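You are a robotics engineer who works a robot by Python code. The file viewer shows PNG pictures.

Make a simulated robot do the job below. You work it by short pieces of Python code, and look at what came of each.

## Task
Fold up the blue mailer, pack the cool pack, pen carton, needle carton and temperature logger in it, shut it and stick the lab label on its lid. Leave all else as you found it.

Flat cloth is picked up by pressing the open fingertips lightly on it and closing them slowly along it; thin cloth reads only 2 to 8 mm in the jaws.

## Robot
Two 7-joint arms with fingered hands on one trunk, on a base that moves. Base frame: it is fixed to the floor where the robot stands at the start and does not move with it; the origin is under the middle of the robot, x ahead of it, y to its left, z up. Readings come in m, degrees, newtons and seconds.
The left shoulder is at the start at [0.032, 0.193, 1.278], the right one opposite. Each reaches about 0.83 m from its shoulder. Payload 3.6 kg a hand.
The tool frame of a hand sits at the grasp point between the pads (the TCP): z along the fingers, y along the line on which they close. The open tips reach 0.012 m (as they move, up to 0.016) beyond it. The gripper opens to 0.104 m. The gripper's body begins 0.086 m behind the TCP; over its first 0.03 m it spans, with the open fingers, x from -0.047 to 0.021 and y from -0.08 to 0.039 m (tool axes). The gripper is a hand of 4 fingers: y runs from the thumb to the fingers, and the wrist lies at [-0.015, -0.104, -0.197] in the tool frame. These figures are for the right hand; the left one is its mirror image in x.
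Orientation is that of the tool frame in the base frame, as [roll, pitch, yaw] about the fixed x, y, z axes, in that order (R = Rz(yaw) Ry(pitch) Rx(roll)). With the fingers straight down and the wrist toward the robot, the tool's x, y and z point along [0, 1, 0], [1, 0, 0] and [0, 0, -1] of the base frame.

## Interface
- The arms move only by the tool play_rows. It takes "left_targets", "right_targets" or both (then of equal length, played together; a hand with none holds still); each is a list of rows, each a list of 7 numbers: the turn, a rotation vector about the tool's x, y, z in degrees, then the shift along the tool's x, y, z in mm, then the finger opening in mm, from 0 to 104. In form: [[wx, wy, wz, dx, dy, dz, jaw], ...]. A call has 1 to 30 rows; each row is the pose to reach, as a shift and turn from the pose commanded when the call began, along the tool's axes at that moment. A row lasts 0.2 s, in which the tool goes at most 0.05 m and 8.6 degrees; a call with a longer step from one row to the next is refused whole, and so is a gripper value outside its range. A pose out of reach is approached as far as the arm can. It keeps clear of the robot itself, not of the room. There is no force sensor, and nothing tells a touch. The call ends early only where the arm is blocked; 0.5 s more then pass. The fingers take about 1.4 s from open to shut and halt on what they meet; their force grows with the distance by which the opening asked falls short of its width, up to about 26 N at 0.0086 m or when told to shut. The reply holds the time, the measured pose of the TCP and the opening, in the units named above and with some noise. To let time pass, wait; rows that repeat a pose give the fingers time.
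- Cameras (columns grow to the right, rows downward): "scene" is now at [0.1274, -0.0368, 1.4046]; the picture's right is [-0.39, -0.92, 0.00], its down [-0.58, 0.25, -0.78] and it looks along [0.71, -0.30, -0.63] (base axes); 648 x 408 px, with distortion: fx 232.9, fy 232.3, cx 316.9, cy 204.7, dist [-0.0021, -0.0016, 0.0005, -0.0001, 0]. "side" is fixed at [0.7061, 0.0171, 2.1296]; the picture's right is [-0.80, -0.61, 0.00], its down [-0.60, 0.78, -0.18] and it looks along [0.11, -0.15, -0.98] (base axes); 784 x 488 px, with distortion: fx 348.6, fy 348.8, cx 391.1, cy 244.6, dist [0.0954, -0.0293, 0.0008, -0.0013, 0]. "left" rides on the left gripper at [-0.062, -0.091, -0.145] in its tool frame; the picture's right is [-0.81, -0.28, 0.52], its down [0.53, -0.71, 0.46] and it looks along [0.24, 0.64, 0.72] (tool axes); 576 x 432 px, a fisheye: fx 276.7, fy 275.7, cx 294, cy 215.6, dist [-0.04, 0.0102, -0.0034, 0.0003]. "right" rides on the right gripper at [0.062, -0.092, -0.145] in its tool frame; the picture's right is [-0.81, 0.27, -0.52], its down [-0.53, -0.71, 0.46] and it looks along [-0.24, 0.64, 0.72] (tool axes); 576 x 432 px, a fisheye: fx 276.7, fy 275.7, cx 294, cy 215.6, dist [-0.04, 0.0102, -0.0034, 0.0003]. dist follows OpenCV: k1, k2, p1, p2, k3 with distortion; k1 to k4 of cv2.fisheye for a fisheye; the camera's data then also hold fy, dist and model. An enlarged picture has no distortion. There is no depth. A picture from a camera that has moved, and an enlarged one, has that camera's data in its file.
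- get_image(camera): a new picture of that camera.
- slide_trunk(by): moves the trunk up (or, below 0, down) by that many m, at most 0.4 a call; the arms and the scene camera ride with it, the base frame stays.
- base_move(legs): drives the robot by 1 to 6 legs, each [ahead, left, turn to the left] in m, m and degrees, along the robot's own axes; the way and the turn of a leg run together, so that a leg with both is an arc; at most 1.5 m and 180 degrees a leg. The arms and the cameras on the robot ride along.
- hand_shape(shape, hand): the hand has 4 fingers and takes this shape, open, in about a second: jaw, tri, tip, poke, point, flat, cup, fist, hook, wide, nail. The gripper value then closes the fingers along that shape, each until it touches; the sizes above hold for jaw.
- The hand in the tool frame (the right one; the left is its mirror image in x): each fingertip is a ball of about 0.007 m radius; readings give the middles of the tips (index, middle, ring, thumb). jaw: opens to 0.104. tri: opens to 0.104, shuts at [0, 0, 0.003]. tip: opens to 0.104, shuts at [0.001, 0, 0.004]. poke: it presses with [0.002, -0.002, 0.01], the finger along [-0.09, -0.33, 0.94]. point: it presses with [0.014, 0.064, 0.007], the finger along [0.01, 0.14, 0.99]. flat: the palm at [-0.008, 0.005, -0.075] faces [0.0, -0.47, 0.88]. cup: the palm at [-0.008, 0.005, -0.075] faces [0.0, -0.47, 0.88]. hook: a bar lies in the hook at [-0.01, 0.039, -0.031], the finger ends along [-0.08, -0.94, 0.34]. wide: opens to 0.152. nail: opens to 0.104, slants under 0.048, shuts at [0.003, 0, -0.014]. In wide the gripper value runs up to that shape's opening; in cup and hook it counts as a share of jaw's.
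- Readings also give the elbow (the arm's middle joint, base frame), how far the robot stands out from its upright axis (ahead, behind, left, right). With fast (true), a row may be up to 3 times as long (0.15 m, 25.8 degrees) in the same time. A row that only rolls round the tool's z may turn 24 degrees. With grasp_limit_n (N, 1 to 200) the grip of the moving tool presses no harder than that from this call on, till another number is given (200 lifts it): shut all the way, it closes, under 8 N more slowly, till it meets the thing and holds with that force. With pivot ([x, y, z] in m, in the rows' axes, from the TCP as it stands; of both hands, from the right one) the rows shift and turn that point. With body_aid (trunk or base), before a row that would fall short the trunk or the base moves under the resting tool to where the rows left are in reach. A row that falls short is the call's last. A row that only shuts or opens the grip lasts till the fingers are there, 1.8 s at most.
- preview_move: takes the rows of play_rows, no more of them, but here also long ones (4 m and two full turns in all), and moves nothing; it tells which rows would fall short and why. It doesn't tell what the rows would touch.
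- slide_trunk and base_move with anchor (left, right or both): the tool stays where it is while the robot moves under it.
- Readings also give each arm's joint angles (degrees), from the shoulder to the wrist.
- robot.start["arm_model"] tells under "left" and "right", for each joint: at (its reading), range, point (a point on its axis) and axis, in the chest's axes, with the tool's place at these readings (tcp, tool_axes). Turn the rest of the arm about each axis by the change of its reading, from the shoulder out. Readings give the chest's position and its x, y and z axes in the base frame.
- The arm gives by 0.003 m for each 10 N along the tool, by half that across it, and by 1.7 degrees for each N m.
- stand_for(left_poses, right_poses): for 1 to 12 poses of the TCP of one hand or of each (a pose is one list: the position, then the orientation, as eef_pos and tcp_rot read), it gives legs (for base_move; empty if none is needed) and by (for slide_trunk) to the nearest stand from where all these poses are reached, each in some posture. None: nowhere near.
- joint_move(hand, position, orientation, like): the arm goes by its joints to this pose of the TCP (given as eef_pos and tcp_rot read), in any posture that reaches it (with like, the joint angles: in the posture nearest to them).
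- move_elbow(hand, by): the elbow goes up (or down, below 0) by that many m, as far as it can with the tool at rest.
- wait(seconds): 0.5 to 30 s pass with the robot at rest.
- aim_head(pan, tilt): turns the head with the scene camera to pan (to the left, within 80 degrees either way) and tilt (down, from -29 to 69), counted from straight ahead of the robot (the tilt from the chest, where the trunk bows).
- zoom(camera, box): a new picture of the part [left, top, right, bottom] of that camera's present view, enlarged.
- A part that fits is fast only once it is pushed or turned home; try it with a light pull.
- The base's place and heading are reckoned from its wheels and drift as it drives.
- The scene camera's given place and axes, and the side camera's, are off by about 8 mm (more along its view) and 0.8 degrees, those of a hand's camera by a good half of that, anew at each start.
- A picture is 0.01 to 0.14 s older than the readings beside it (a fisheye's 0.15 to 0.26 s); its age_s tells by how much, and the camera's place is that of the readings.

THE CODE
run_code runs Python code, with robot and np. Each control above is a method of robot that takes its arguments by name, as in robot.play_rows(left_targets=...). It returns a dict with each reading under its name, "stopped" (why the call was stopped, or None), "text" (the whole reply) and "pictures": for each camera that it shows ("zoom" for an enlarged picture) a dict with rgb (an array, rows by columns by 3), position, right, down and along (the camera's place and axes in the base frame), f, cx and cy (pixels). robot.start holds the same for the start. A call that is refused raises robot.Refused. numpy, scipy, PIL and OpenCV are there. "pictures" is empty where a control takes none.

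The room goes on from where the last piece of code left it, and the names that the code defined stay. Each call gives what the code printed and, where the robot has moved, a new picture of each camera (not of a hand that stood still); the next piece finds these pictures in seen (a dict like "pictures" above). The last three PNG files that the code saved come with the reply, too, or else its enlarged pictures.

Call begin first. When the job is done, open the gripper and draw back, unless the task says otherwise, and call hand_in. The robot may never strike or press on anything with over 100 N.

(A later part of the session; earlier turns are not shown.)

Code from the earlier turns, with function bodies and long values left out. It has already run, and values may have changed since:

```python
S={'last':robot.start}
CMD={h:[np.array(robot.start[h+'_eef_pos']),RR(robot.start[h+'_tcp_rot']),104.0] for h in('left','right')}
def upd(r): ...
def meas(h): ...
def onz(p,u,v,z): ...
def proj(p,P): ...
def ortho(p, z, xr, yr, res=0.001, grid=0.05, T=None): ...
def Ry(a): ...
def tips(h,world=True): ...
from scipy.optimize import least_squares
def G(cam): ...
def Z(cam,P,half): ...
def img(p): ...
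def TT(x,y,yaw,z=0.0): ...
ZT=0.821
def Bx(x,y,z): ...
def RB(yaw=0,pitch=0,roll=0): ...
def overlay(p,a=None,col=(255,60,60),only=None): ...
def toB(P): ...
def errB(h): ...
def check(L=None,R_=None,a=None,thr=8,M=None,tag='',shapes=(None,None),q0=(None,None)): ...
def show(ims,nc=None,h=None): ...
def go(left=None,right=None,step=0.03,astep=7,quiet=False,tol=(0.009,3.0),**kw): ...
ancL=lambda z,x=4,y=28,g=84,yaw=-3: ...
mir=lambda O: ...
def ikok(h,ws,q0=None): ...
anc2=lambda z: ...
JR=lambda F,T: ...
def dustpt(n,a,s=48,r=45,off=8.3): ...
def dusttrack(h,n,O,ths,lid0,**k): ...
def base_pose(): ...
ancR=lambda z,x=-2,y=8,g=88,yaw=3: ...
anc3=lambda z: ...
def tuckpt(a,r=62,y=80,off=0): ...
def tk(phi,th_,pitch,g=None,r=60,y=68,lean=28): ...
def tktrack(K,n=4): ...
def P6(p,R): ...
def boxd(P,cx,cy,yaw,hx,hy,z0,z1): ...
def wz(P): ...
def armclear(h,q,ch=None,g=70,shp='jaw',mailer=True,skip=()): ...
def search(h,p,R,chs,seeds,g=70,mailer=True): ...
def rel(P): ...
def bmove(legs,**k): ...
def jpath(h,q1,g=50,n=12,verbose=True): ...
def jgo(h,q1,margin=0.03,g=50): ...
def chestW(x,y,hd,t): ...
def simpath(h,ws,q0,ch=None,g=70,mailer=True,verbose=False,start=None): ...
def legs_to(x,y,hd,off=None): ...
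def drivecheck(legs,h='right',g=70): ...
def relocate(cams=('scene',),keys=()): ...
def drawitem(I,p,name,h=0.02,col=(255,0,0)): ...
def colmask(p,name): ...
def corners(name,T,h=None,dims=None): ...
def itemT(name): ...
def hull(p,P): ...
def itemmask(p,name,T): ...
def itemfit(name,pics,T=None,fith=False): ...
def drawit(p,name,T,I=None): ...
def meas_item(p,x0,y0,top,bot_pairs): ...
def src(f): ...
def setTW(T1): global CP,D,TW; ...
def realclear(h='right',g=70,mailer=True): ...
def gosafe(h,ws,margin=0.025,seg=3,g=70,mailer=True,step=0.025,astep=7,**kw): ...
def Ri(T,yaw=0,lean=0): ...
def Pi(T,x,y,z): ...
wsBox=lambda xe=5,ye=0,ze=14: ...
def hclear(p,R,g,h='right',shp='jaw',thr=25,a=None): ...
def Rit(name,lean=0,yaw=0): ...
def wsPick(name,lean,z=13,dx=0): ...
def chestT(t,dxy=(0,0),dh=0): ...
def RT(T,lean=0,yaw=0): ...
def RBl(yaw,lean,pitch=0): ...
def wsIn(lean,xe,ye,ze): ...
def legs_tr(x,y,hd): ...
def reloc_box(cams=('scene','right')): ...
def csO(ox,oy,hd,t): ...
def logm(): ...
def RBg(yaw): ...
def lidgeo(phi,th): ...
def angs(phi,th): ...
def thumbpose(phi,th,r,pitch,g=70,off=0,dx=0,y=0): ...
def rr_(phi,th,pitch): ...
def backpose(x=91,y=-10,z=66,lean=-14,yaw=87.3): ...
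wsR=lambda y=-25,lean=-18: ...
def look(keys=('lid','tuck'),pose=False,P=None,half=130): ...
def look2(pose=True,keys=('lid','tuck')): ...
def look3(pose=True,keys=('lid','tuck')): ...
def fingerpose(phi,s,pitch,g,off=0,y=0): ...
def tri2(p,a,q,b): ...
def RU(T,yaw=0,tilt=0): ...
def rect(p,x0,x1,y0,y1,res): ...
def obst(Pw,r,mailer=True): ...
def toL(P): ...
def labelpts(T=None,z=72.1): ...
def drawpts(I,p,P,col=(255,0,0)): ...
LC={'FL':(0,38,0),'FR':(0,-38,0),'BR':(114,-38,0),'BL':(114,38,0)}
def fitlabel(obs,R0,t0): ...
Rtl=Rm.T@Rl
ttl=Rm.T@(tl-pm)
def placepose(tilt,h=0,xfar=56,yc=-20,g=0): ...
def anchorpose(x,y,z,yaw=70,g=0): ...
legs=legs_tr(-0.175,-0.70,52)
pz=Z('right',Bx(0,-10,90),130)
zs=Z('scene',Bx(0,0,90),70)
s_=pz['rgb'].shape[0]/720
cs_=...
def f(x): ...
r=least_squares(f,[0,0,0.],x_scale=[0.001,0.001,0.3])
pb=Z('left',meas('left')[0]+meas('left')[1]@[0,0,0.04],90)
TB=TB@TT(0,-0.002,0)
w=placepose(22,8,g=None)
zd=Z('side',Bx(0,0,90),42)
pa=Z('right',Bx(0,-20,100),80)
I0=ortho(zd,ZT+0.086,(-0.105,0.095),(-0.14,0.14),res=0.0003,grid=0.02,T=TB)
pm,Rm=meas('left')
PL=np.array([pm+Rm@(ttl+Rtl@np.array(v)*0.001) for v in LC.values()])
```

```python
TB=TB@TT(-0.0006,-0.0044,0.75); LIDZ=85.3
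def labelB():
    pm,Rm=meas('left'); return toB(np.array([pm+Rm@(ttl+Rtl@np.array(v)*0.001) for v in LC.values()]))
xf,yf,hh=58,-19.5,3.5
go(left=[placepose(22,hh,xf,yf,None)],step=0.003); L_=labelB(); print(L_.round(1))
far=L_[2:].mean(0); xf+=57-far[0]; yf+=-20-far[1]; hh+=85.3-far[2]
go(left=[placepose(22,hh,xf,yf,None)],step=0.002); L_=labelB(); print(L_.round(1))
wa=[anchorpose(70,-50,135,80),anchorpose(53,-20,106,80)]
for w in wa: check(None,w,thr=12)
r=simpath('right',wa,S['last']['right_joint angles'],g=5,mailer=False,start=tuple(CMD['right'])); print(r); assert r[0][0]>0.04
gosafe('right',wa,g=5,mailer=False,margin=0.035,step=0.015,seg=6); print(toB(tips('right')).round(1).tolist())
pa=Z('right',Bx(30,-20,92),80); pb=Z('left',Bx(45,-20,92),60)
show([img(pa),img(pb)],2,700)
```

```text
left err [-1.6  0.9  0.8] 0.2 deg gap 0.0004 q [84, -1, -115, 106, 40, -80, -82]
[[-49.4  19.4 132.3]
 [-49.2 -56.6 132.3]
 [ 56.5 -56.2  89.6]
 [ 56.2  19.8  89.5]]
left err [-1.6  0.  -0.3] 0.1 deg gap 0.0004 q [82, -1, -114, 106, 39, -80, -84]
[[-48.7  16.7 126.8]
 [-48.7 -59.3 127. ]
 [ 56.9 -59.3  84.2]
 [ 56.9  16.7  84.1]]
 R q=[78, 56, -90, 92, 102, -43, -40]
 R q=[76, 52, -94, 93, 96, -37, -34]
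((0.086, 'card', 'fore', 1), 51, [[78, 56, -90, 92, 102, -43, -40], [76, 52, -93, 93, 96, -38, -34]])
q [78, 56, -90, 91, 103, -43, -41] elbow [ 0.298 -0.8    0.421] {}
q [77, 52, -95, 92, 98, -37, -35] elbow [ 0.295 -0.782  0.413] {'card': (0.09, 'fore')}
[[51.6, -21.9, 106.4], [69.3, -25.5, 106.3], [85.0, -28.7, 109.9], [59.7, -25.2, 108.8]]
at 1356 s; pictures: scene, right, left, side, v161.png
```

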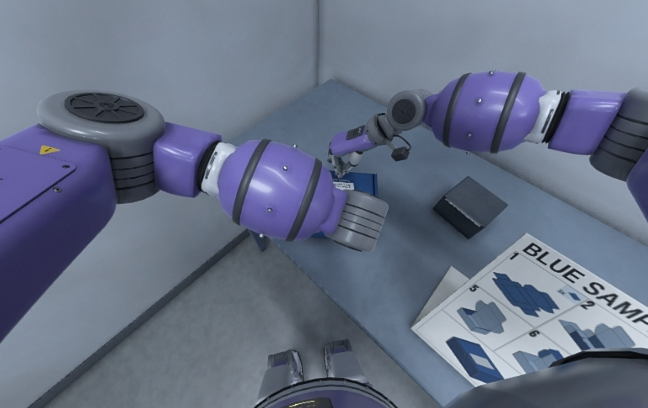

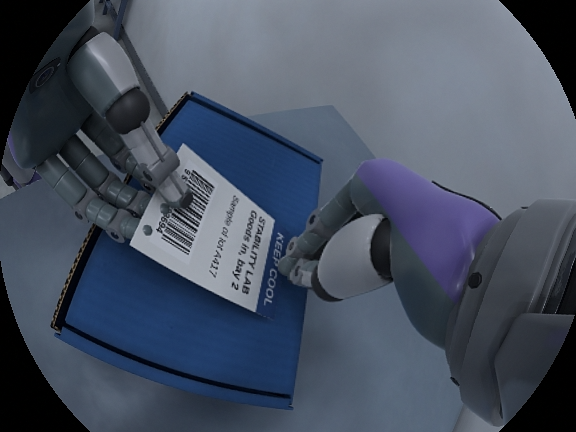

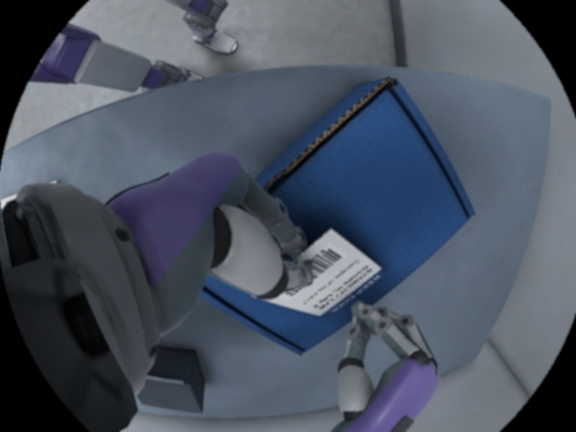

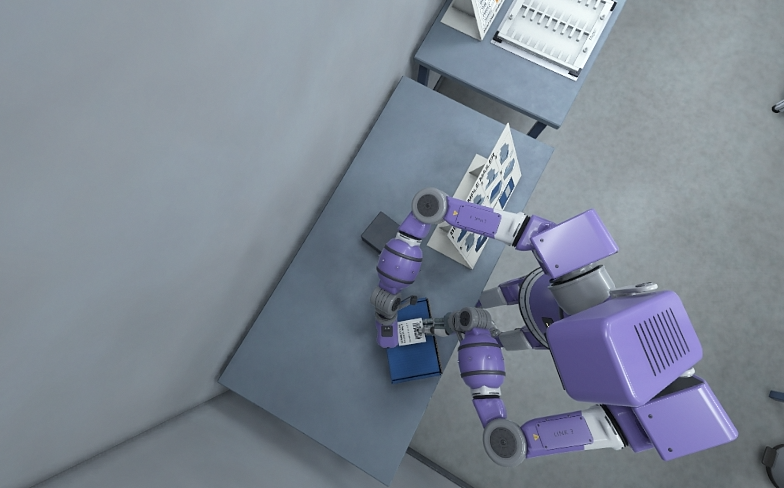

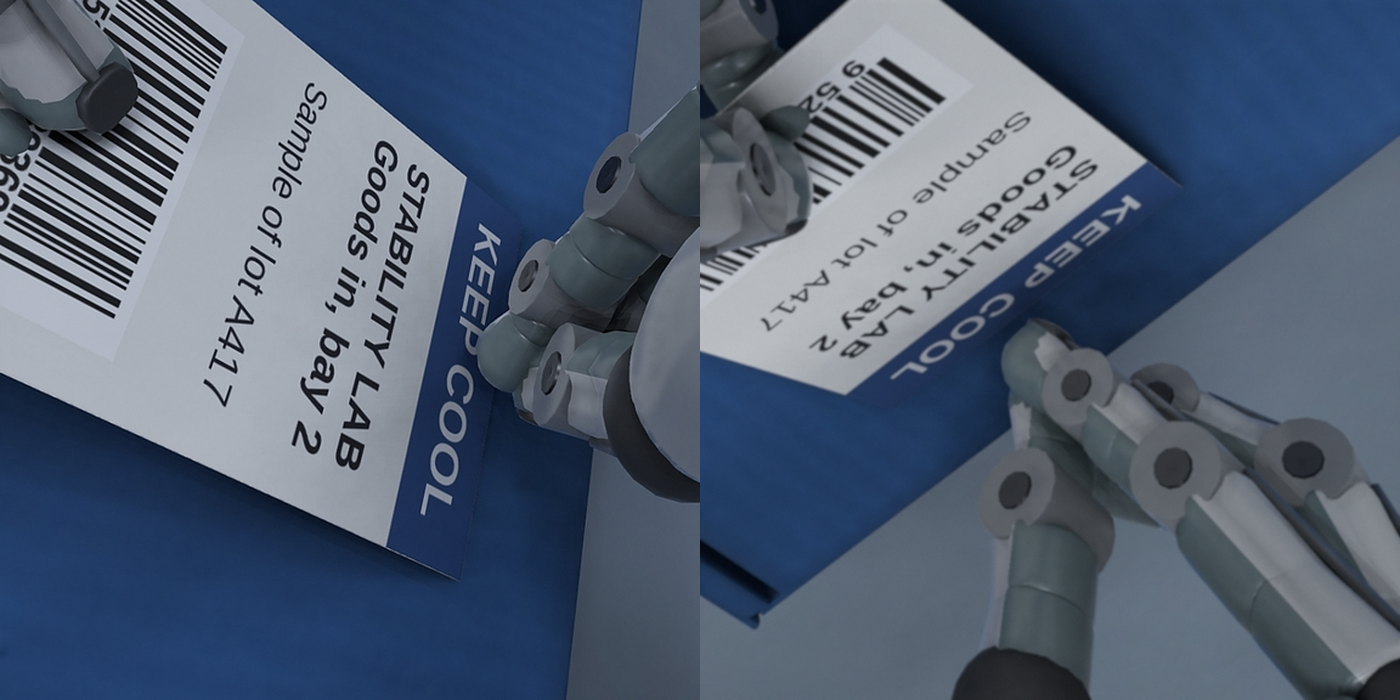

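```python
def anchorpose(x,y,z,yaw=80,g=8,lean=9):
    R=RB(yaw)@Ry(-lean); return (Bx(x,y,z)-R@np.array([0.006,(g/2+7)*0.001,0.004]),R,g)
go(right=[anchorpose(54,-20,103)],step=0.004); go(right=[(None,None,8)]); t=toB(tips('right')); print(t.round(1).tolist())
ax,ay=54+(53.5-t[0,0]),-20+(-20-t[0,1]); dzr=t[0,2]-103
for z in(97,95,93.5):
    go(right=[anchorpose(ax,ay,z-dzr)],step=0.002); print(toB(tips('right')).round(1).tolist())
pa=Z('right',Bx(30,-20,92),80)
go(left=[(None,None,8)],grasp_limit_n=200); go(left=[(None,None,14)]); print(toB(tips('left')).round(1).tolist(),toB(tips('right'))[0].round(1))
pb=Z('right',Bx(0,-20,100),110)
show([img(pa),img(pb)],2,700)
```

```text
right err [ 0.5 -1.1 -0.2] 0.3 deg gap 0.0062 q [78, 55, -98, 100, 78, -31, -22]
right err [ 0.2 -1.  -0.4] 0.2 deg gap 0.007 q [78, 55, -98, 100, 78, -31, -22]
[[54.3, -21.6, 102.6], [70.1, -23.6, 105.0], [85.0, -26.4, 112.0], [56.1, -45.1, 104.4]]
right err [ 1.5  0.1 -1.5] 0.2 deg gap 0.007 q [77, 54, -98, 100, 77, -30, -22]
[[54.8, -18.9, 95.8], [70.5, -21.0, 98.2], [85.4, -23.7, 105.2], [56.5, -42.4, 97.6]]
right err [0.7 0.3 0.5] 0.4 deg gap 0.0071 q [77, 54, -98, 100, 77, -30, -22]
[[53.9, -18.7, 95.9], [69.6, -20.8, 98.2], [84.5, -23.5, 105.3], [55.7, -42.2, 97.5]]
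right err [1.4 0.8 1.8] 0.3 deg gap 0.0071 q [77, 54, -98, 100, 77, -30, -22]
[[55.6, -18.1, 95.8], [70.4, -20.3, 98.0], [85.3, -23.0, 105.0], [56.4, -41.7, 97.3]]
left err [ 0.5  0.2 -1.2] 0.0 deg gap 0.0063 q [82, -1, -114, 106, 39, -80, -84]
left err [ 0.5  0.2 -1.2] 0.0 deg gap 0.0134 q [82, -1, -114, 106, 39, -80, -84]
[[-40.1, -11.9, 110.2], [-41.2, -28.4, 109.8], [-47.4, -44.9, 108.3], [-29.4, -20.6, 136.5]] [ 55.6 -18.2  95.3]
at 1363 s; pictures: scene, right, left, side, v162.png
```

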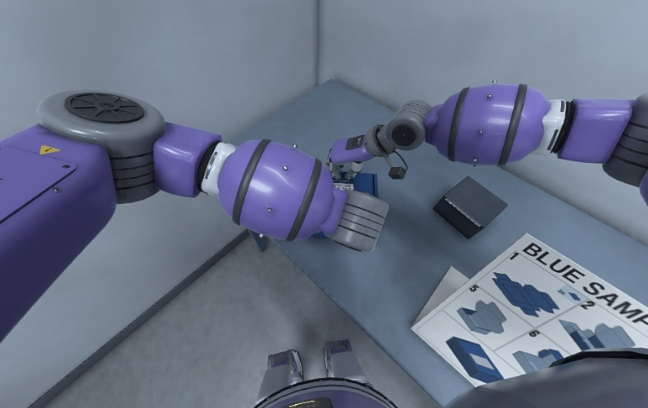

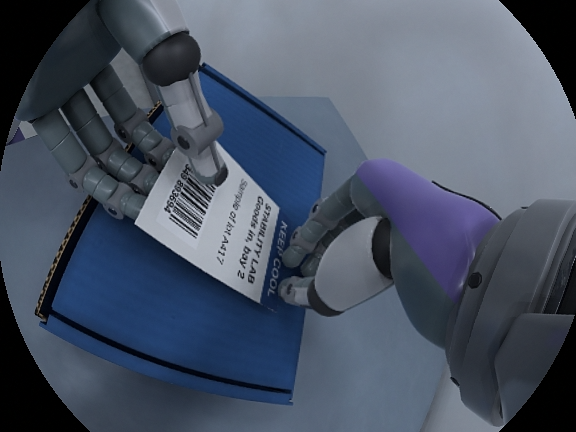

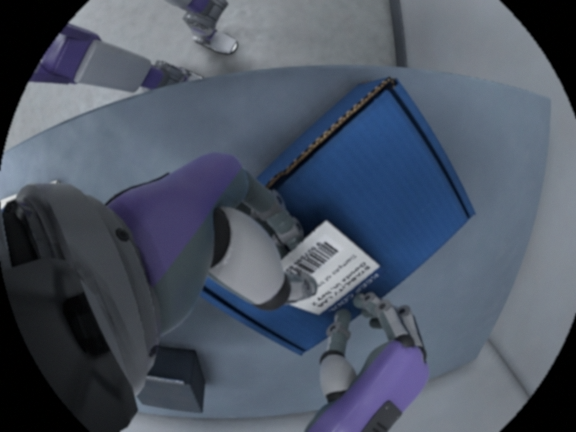

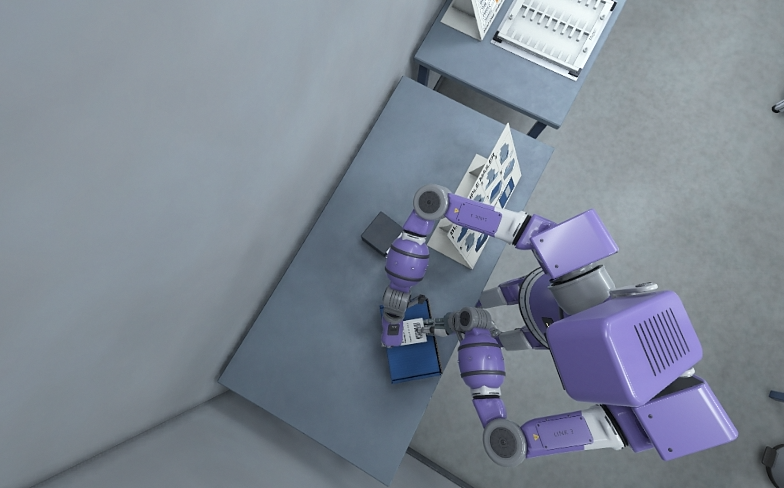

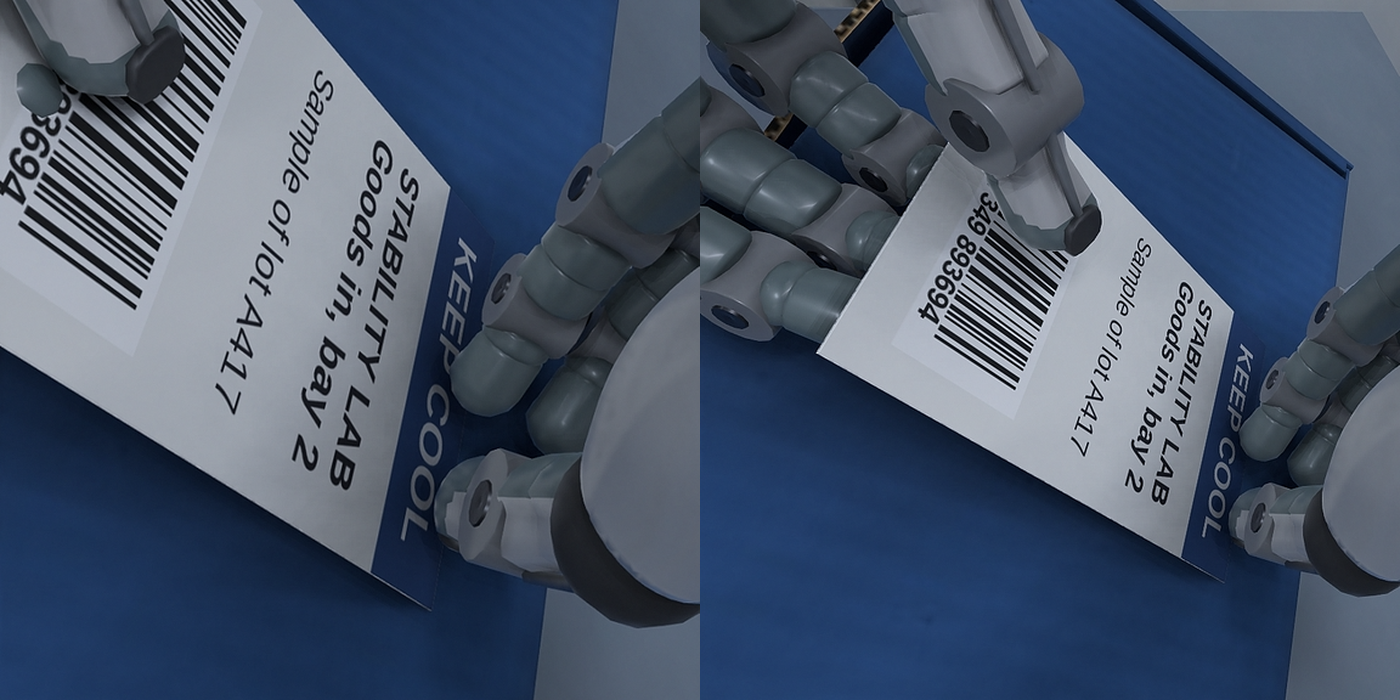

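```python
go(right=[anchorpose(ax,ay,100.5-dzr),anchorpose(ax-5.5,ay,100.5-dzr)],step=0.003)
go(right=[anchorpose(ax-5.5,ay,95.5-dzr)],step=0.002); print(toB(tips('right')).round(1).tolist(),errB('right'))
p0,R0,_=CMD['left']; ex=TB[:3,:3]@[1,0,0]
go(left=[(p0-ex*0.008,R0,14)],right=[anchorpose(ax-5.5,ay,94.8-dzr)],step=0.002); print(toB(tips('right'))[0].round(1))
pa=Z('right',Bx(0,-20,100),110)
show([img(pa)],1,700)
```

```text
right err [ 0.8 -0.4 -0.5] 0.2 deg gap 0.0075 q [77, 55, -98, 102, 76, -31, -20]
right err [1.9 0.1 0.2] 0.3 deg gap 0.0075 q [76, 55, -98, 101, 76, -30, -20]
[[49.8, -18.7, 96.2], [65.4, -21.0, 98.4], [80.3, -23.8, 105.4], [51.4, -42.4, 97.7]] [1.9 0.1 0.2]
left err [ 0.  -0.3 -1.5] 0.1 deg gap 0.0142 q [82, -1, -114, 107, 38, -81, -82]
right err [ 0.5 -0.8  1. ] 0.2 deg gap 0.0074 q [76, 55, -98, 101, 76, -30, -20]
[ 49.6 -19.9  97.5]
at 1367 s; pictures: scene, right, left, side, v163.png
```

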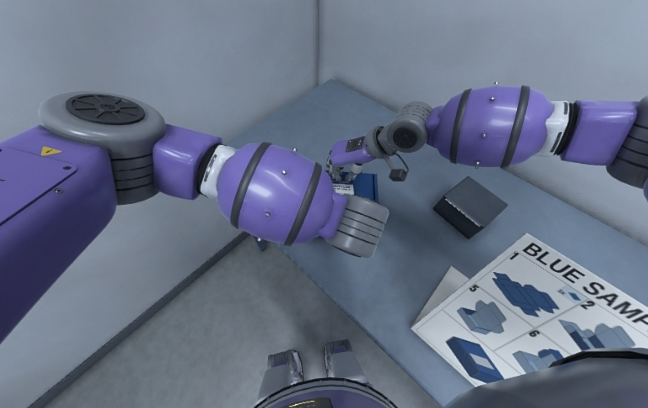

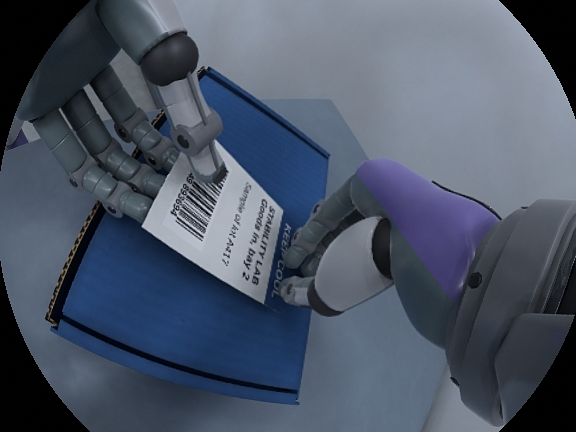

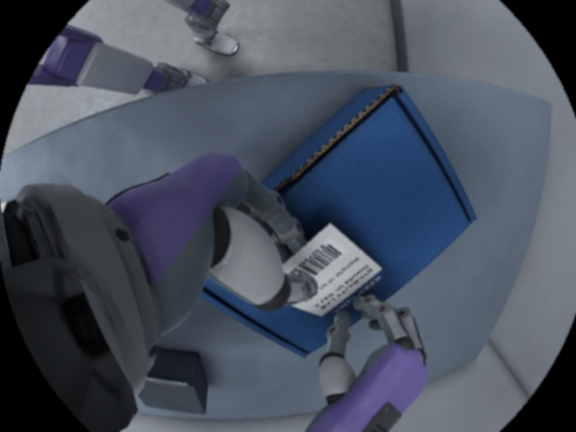

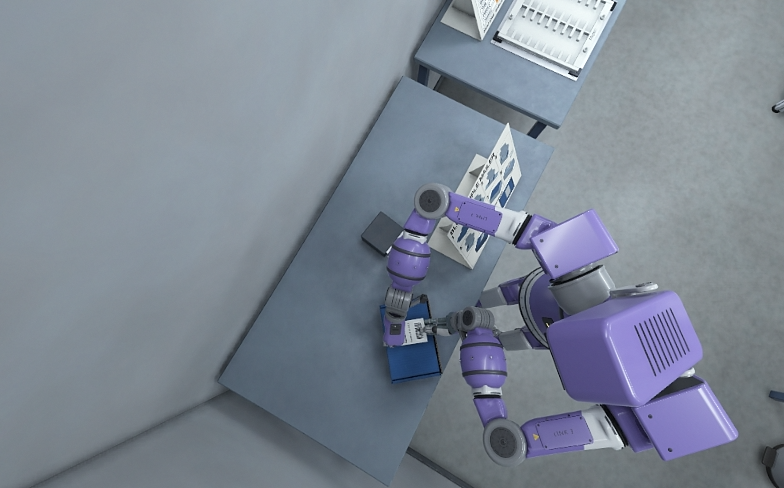

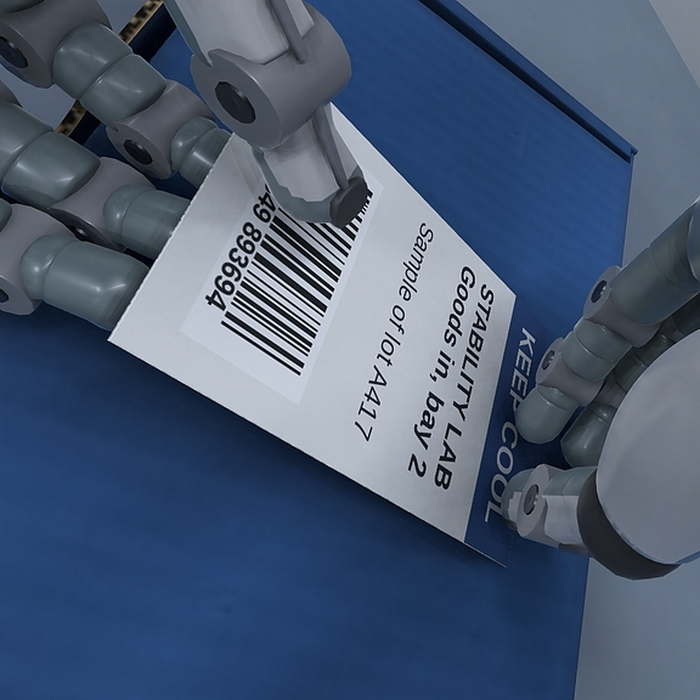

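```python
for p,uv,bc in((pb,(524,583),None),(pa,(505,566),None)):
    s=p['rgb'].shape[0]/700; print('far right corner',toB(onz(p,uv[0]*s,uv[1]*s,ZT+0.087))[0].round(1))
s=pb['rgb'].shape[0]/700; print('box back-left corner',toB(onz(pb,651*s,165*s,ZT+0.087))[0].round(1),toB(onz(pa,637*s,150*s,ZT+0.087))[0].round(1))
print(toB(tips('left')).round(1).tolist())
zd=Z('side',Bx(0,0,90),46); show([ortho(zd,ZT+0.086,(-0.105,0.095),(-0.14,0.14),res=0.0003,grid=0.02,T=TB)])
```

```text
far right corner [ 55.4 -59.4  87. ]
far right corner [ 51.9 -58.7  87. ]
box back-left corner [ 82.1 126.1  87. ] [ 83.1 127.2  87. ]
[[-48.0, -12.1, 110.7], [-50.3, -29.0, 108.6], [-55.8, -45.5, 108.0], [-37.9, -21.1, 136.3]]
at 1367 s; pictures: v164.png
```

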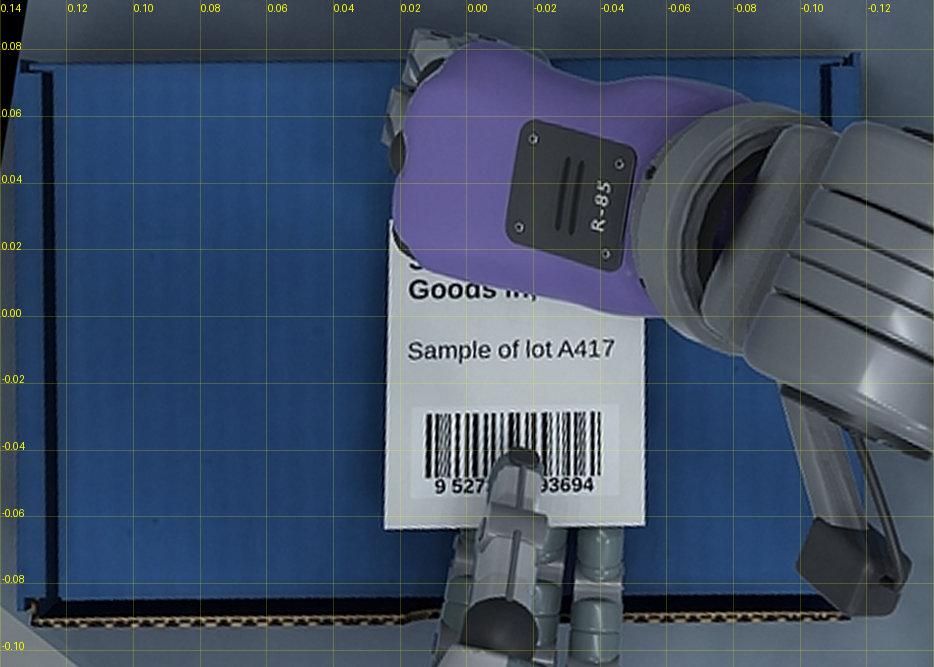

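```python
go(left=[(p0-ex*0.0025,R0,14)],right=[anchorpose(ax-0.5,ay,94.8-dzr)],step=0.002); print(toB(tips('right'))[0].round(1))
go(right=[anchorpose(ax-1.5,ay,92.5-dzr)],step=0.002); print(toB(tips('right')).round(1).tolist())
pb=Z('right',Bx(0,-20,100),110)
go(left=[(p0-ex*0.009,R0,14)],step=0.002); print(toB(tips('right'))[0].round(1))
pa=Z('right',Bx(0,-20,100),110)
show([img(pb),img(pa)],2,700)
```

```text
left err [-1.3  1.6 -0.2] 0.0 deg gap 0.0142 q [82, -1, -114, 106, 39, -81, -83]
right err [ 0.1  0.3 -0.3] 0.1 deg gap 0.0075 q [76, 54, -98, 100, 77, -30, -22]
[ 53.  -16.9  95.1]
right err [2.5 0.7 2.1] 0.4 deg gap 0.0077 q [76, 54, -98, 100, 77, -30, -21]
[[54.4, -16.9, 94.4], [70.0, -20.4, 97.4], [84.9, -23.2, 104.4], [56.0, -41.8, 96.6]]
left err [-0.7  1.   0.3] 0.1 deg gap 0.0142 q [82, -1, -114, 107, 38, -82, -82]
[ 51.4 -17.5  94.6]
at 1370 s; pictures: scene, side, v165.png
```

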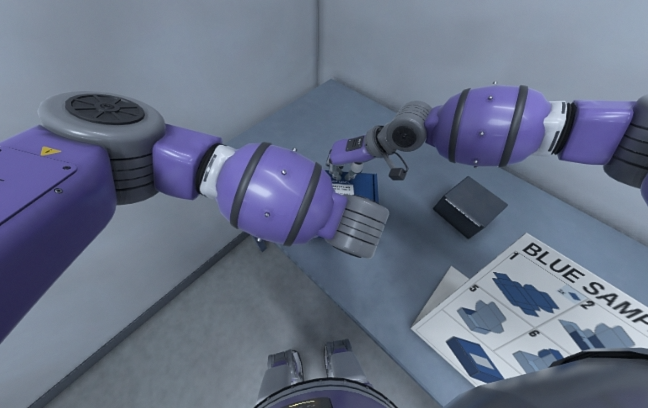

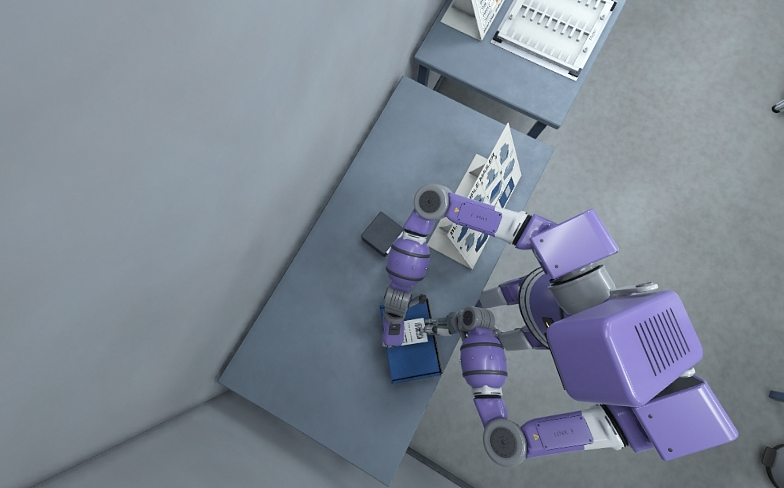

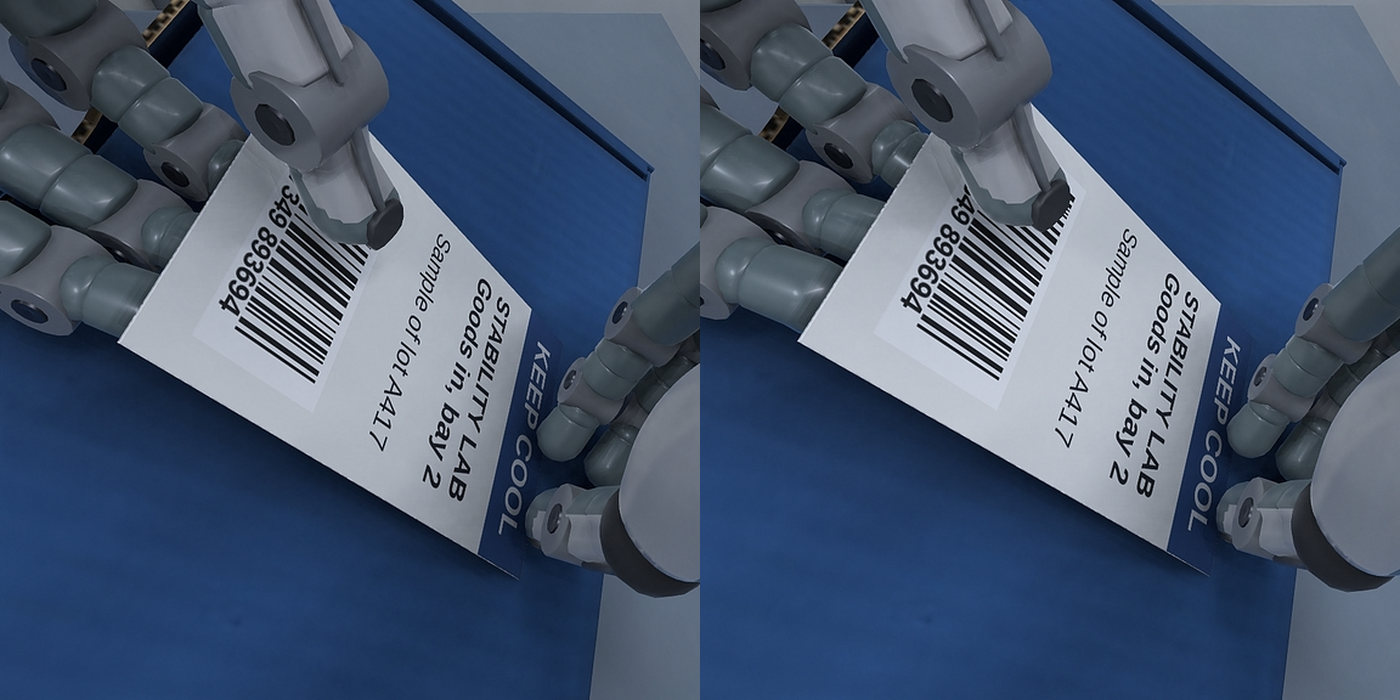

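```python
go(left=[(p0-ex*0.016,R0,14)],step=0.002); print(toB(tips('right'))[0].round(1))
pb=Z('right',Bx(0,-20,95),110)
go(left=[(p0-ex*0.030,R0,14)],step=0.003); print(toB(tips('right'))[0].round(1),toB(tips('left')).round(1).tolist())
pa=Z('right',Bx(0,-20,95),110)
show([img(pb),img(pa)],2,700)
```

```text
left err [-0.1  0.9 -0.5] 0.0 deg gap 0.0142 q [82, -1, -114, 108, 38, -82, -82]
[ 54.  -18.7  93.5]
left err [ 0.2  0.7 -0.7] 0.1 deg gap 0.0142 q [81, -1, -115, 111, 37, -84, -80]
[ 52.5 -18.8  94.3] [[-69.9, -11.0, 111.5], [-72.1, -28.0, 109.3], [-77.6, -44.4, 108.8], [-59.7, -20.1, 137.1]]
at 1372 s; pictures: scene, left, side, v166.png
```

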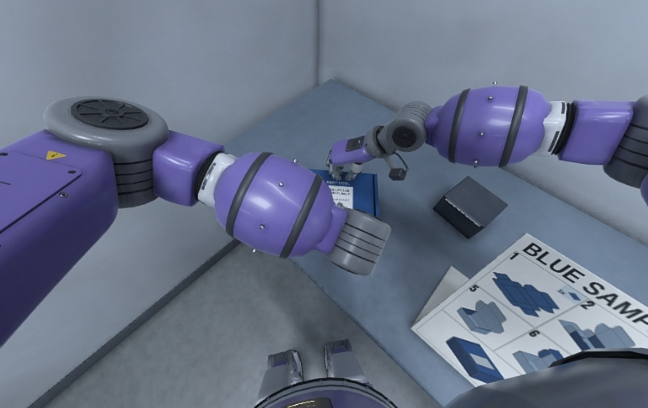

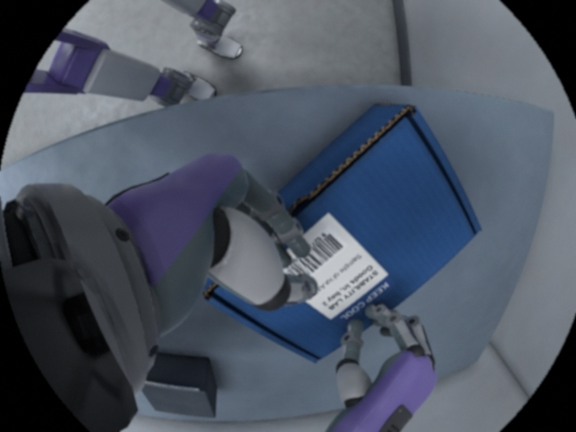

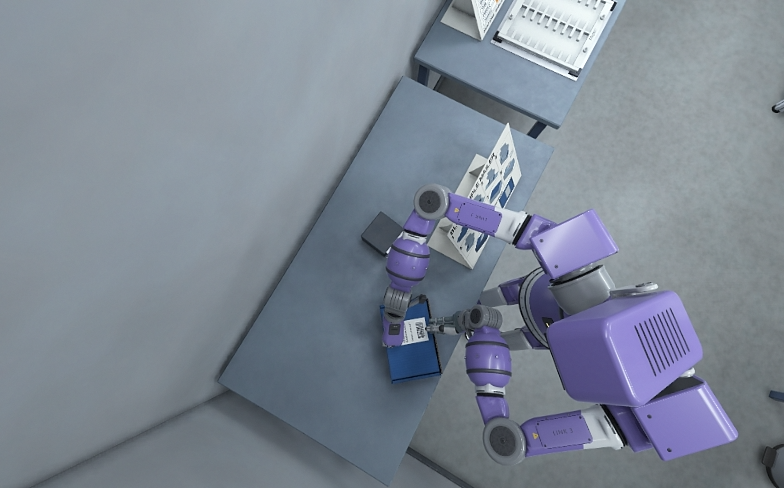

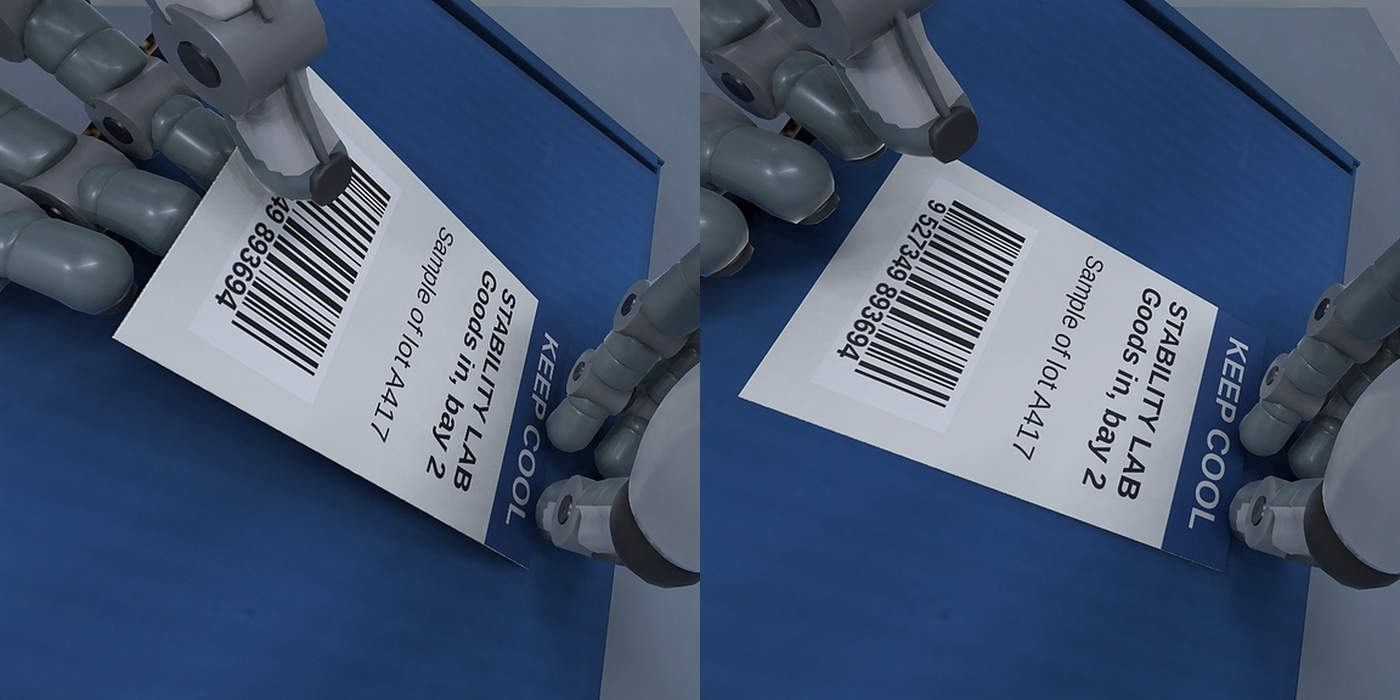

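```python
ws=[(p0-ex*0.035+[0,0,0.05],R0,30),(Bx(-50,130,240),R0,30)]
r=simpath('left',ws,S['last']['left_joint angles'],g=30,start=tuple(CMD['left']),mailer=False); print(r); assert r and r[1]>8
gosafe('left',ws,g=30,mailer=False,step=0.025,seg=6)
gosafe('right',[anchorpose(ax-1.5,ay,110),anchorpose(85,-110,160)],g=8,mailer=False,step=0.015,seg=8)
zd=Z('side',Bx(0,0,90),46); I_before=ortho(zd,ZT+0.086,(-0.105,0.095),(-0.14,0.14),res=0.0003,grid=0.02,T=TB); show([I_before])
pz=Z('right',Bx(0,-20,86),90); show([img(pz)],1,700)
```

```text
((0.126, 'table', 'ring0', 0), 11, [[86, -1, -110, 117, 43, -89, -80], [98, 30, -108, 133, 49, -80, -94]])
q [86, 0, -110, 117, 43, -89, -80] elbow [-0.108 -0.346  0.417] {}
q [98, 30, -108, 133, 48, -80, -94] elbow [-0.249 -0.263  0.483] {}
q [78, 56, -97, 102, 77, -32, -21] elbow [ 0.296 -0.8    0.417] {'card': (0.079, 'fore')}
q [81, 67, -92, 98, 101, -39, -47] elbow [ 0.297 -0.856  0.445] {}
at 1378 s; pictures: scene, right, left, side, v167.png, v168.png
```

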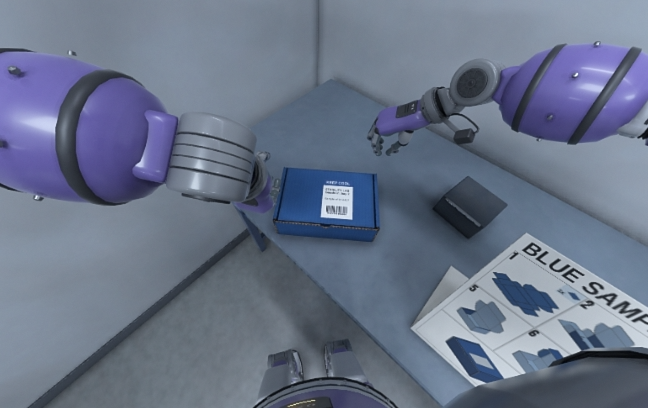

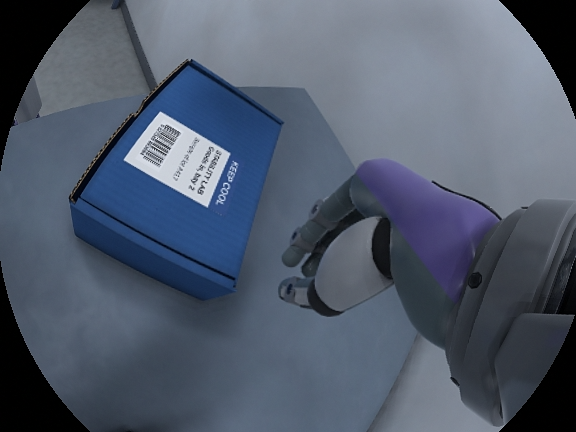

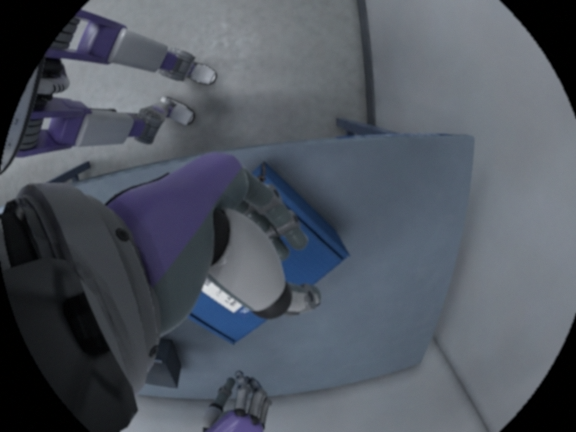

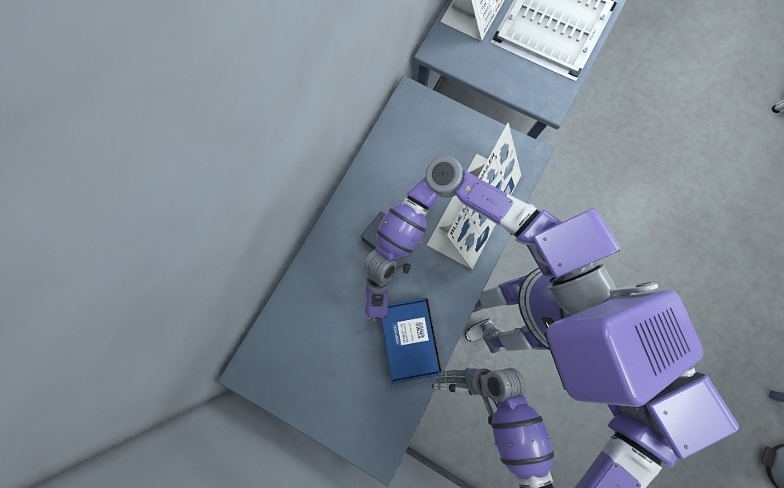

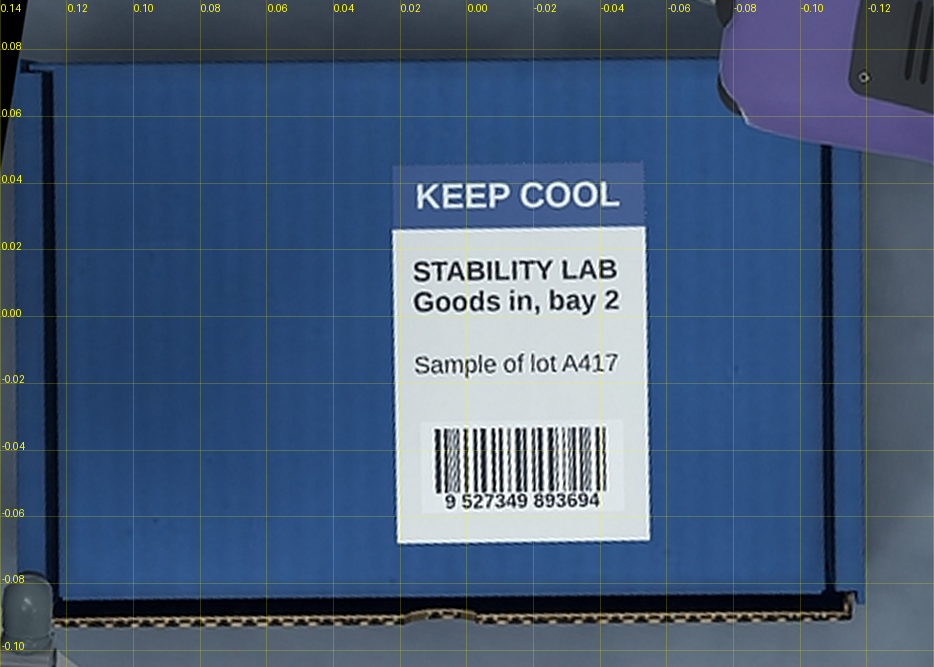

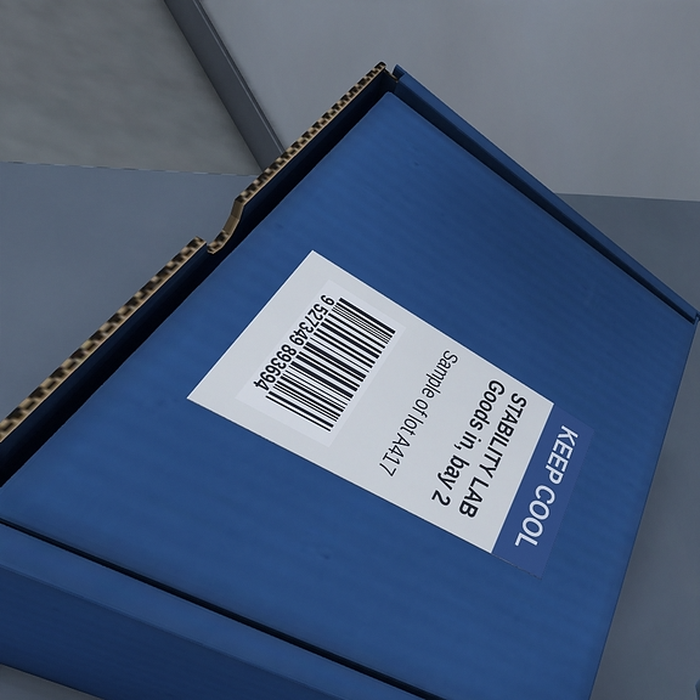

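```python
def presspose(x,z,g,yaw=98,y=-23): 
    R=RB(yaw); return (Bx(x,y,z+3.7),R,g)
spots=[(-6,4),(28,40),(-8,40),(-44,40)]
ws=[]
for x_,g_ in spots: ws+=[presspose(x_,110,g_),presspose(x_,88,g_),presspose(x_,110,g_)]
r=simpath('right',ws,S['last']['right_joint angles'],g=40,start=tuple(CMD['right']),mailer=False); print(r[0],r[1]); assert r[0][0]>0.035
check(None,presspose(-44,110,40),thr=5)
gosafe('right',[presspose(10,130,4)],g=40,mailer=False,margin=0.035,seg=6)
def press(x_,g_,depth=3.5):
    gosafe('right',[presspose(x_,104,g_)],g=40,mailer=False,margin=0.03,step=0.015,seg=6); go(right=[(None,None,g_)],quiet=True)
    log=[]; z=96
    while z>82:
        go(right=[presspose(x_,z,g_)],step=0.004,quiet=True); t=toB(tips('right')); zt=t[[0,1,3],2].mean(); log.append((z,round(zt,1)))
        if zt-z>depth: break
        z-=1.75
    upd(robot.wait(seconds=1.5)); print(x_,log)
    go(right=[presspose(x_,104,g_)],step=0.006,quiet=True)
press(*spots[0])
zd=Z('side',Bx(0,0,90),46); show([img(Z('right',Bx(0,-20,86),110))],1,700)
```

```text
(0.056, 'card', 'fore', 10) 34
 R q=[76, 57, -97, 110, 95, -39, -41]
q [78, 54, -93, 99, 104, -46, -51] elbow [ 0.295 -0.791  0.42 ] {}
q [77, 54, -96, 100, 102, -41, -51] elbow [ 0.295 -0.793  0.413] {'card': (0.079, 'fore')}
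-6 [(96, np.float64(95.0)), (94.25, np.float64(93.6)), (92.5, np.float64(92.0)), (90.75, np.float64(91.2)), (89.0, np.float64(91.1)), (87.25, np.float64(92.7))]
at 1388 s; pictures: scene, right, side, v169.png
```

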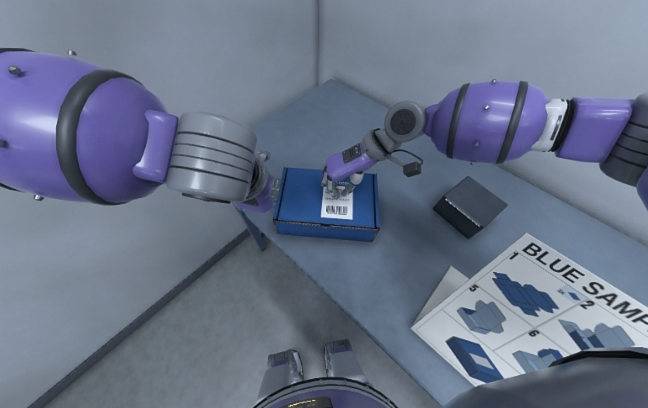

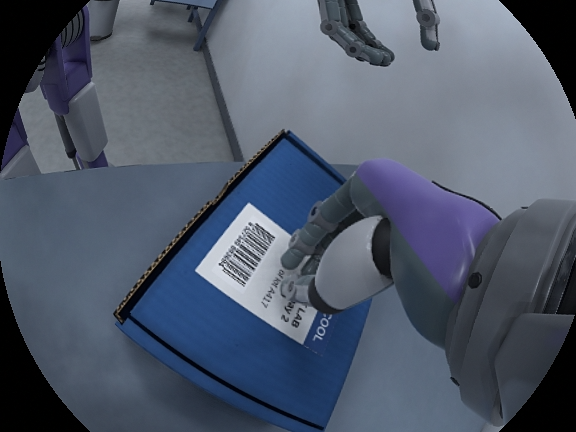

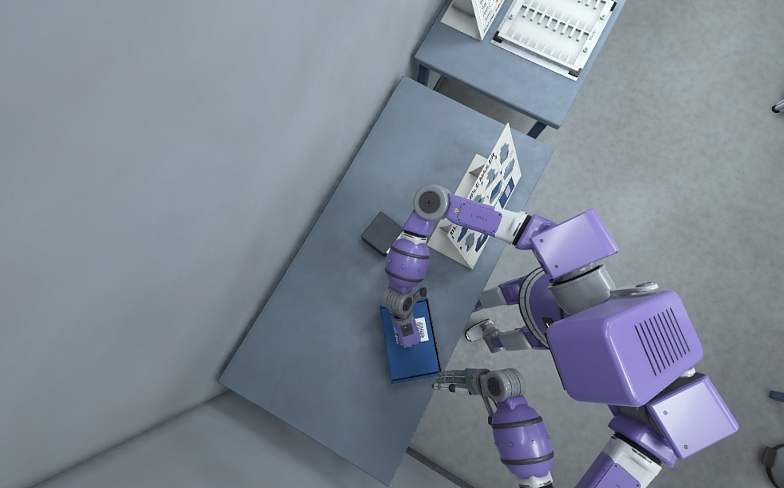

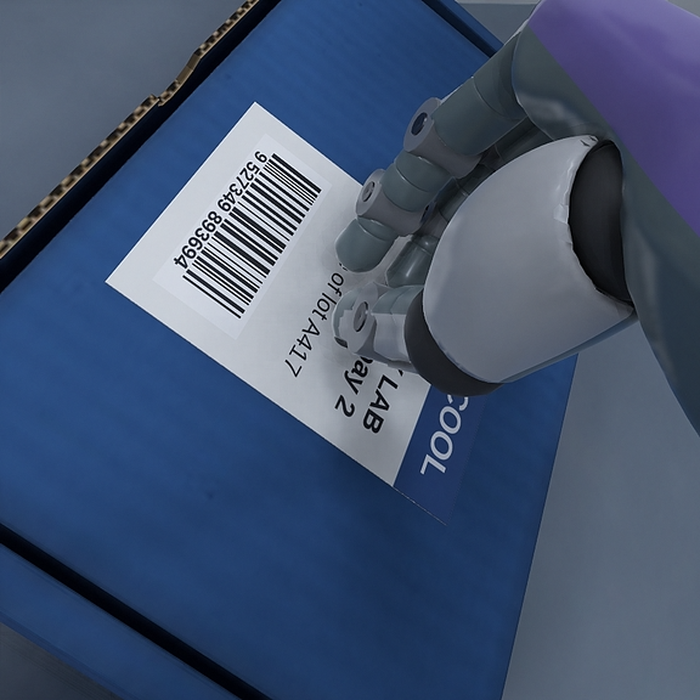

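```python
for sp in spots[1:]: press(*sp,depth=3.0)
gosafe('right',[presspose(-20,135,40),presspose(80,170,40,y=-110)],g=40,mailer=False,margin=0.03,step=0.02,seg=6)
zd=Z('side',Bx(0,0,90),48); I_after=ortho(zd,ZT+0.086,(-0.105,0.095),(-0.14,0.14),res=0.0003,grid=0.02,T=TB)
show([I_after,img(Z('right',Bx(0,-20,80),120))],2,667)
```

```text
q [76, 51, -93, 91, 107, -46, -57] elbow [ 0.292 -0.777  0.406] {'card': (0.086, 'fore')}
28 [(96, np.float64(94.6)), (94.25, np.float64(92.7)), (92.5, np.float64(91.3)), (90.75, np.float64(91.0)), (89.0, np.float64(91.1)), (87.25, np.float64(91.3))]
q [76, 54, -96, 100, 102, -41, -50] elbow [ 0.295 -0.793  0.41 ] {'card': (0.078, 'fore')}
-8 [(96, np.float64(95.6)), (94.25, np.float64(93.1)), (92.5, np.float64(92.7)), (90.75, np.float64(91.5)), (89.0, np.float64(90.5)), (87.25, np.float64(90.8))]
q [76, 57, -99, 109, 95, -38, -42] elbow [ 0.296 -0.808  0.415] {'card': (0.063, 'fore')}
-44 [(96, np.float64(96.3)), (94.25, np.float64(94.1)), (92.5, np.float64(91.3)), (90.75, np.float64(91.6)), (89.0, np.float64(91.2)), (87.25, np.float64(88.7)), (85.5, np.float64(88.8))]
q [80, 57, -96, 107, 100, -43, -45] elbow [ 0.298 -0.805  0.427] {'card': (0.086, 'fore')}
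q [82, 58, -89, 83, 119, -60, -71] elbow [ 0.3   -0.811  0.439] {}
at 1415 s; pictures: scene, right, side, v170.png
```

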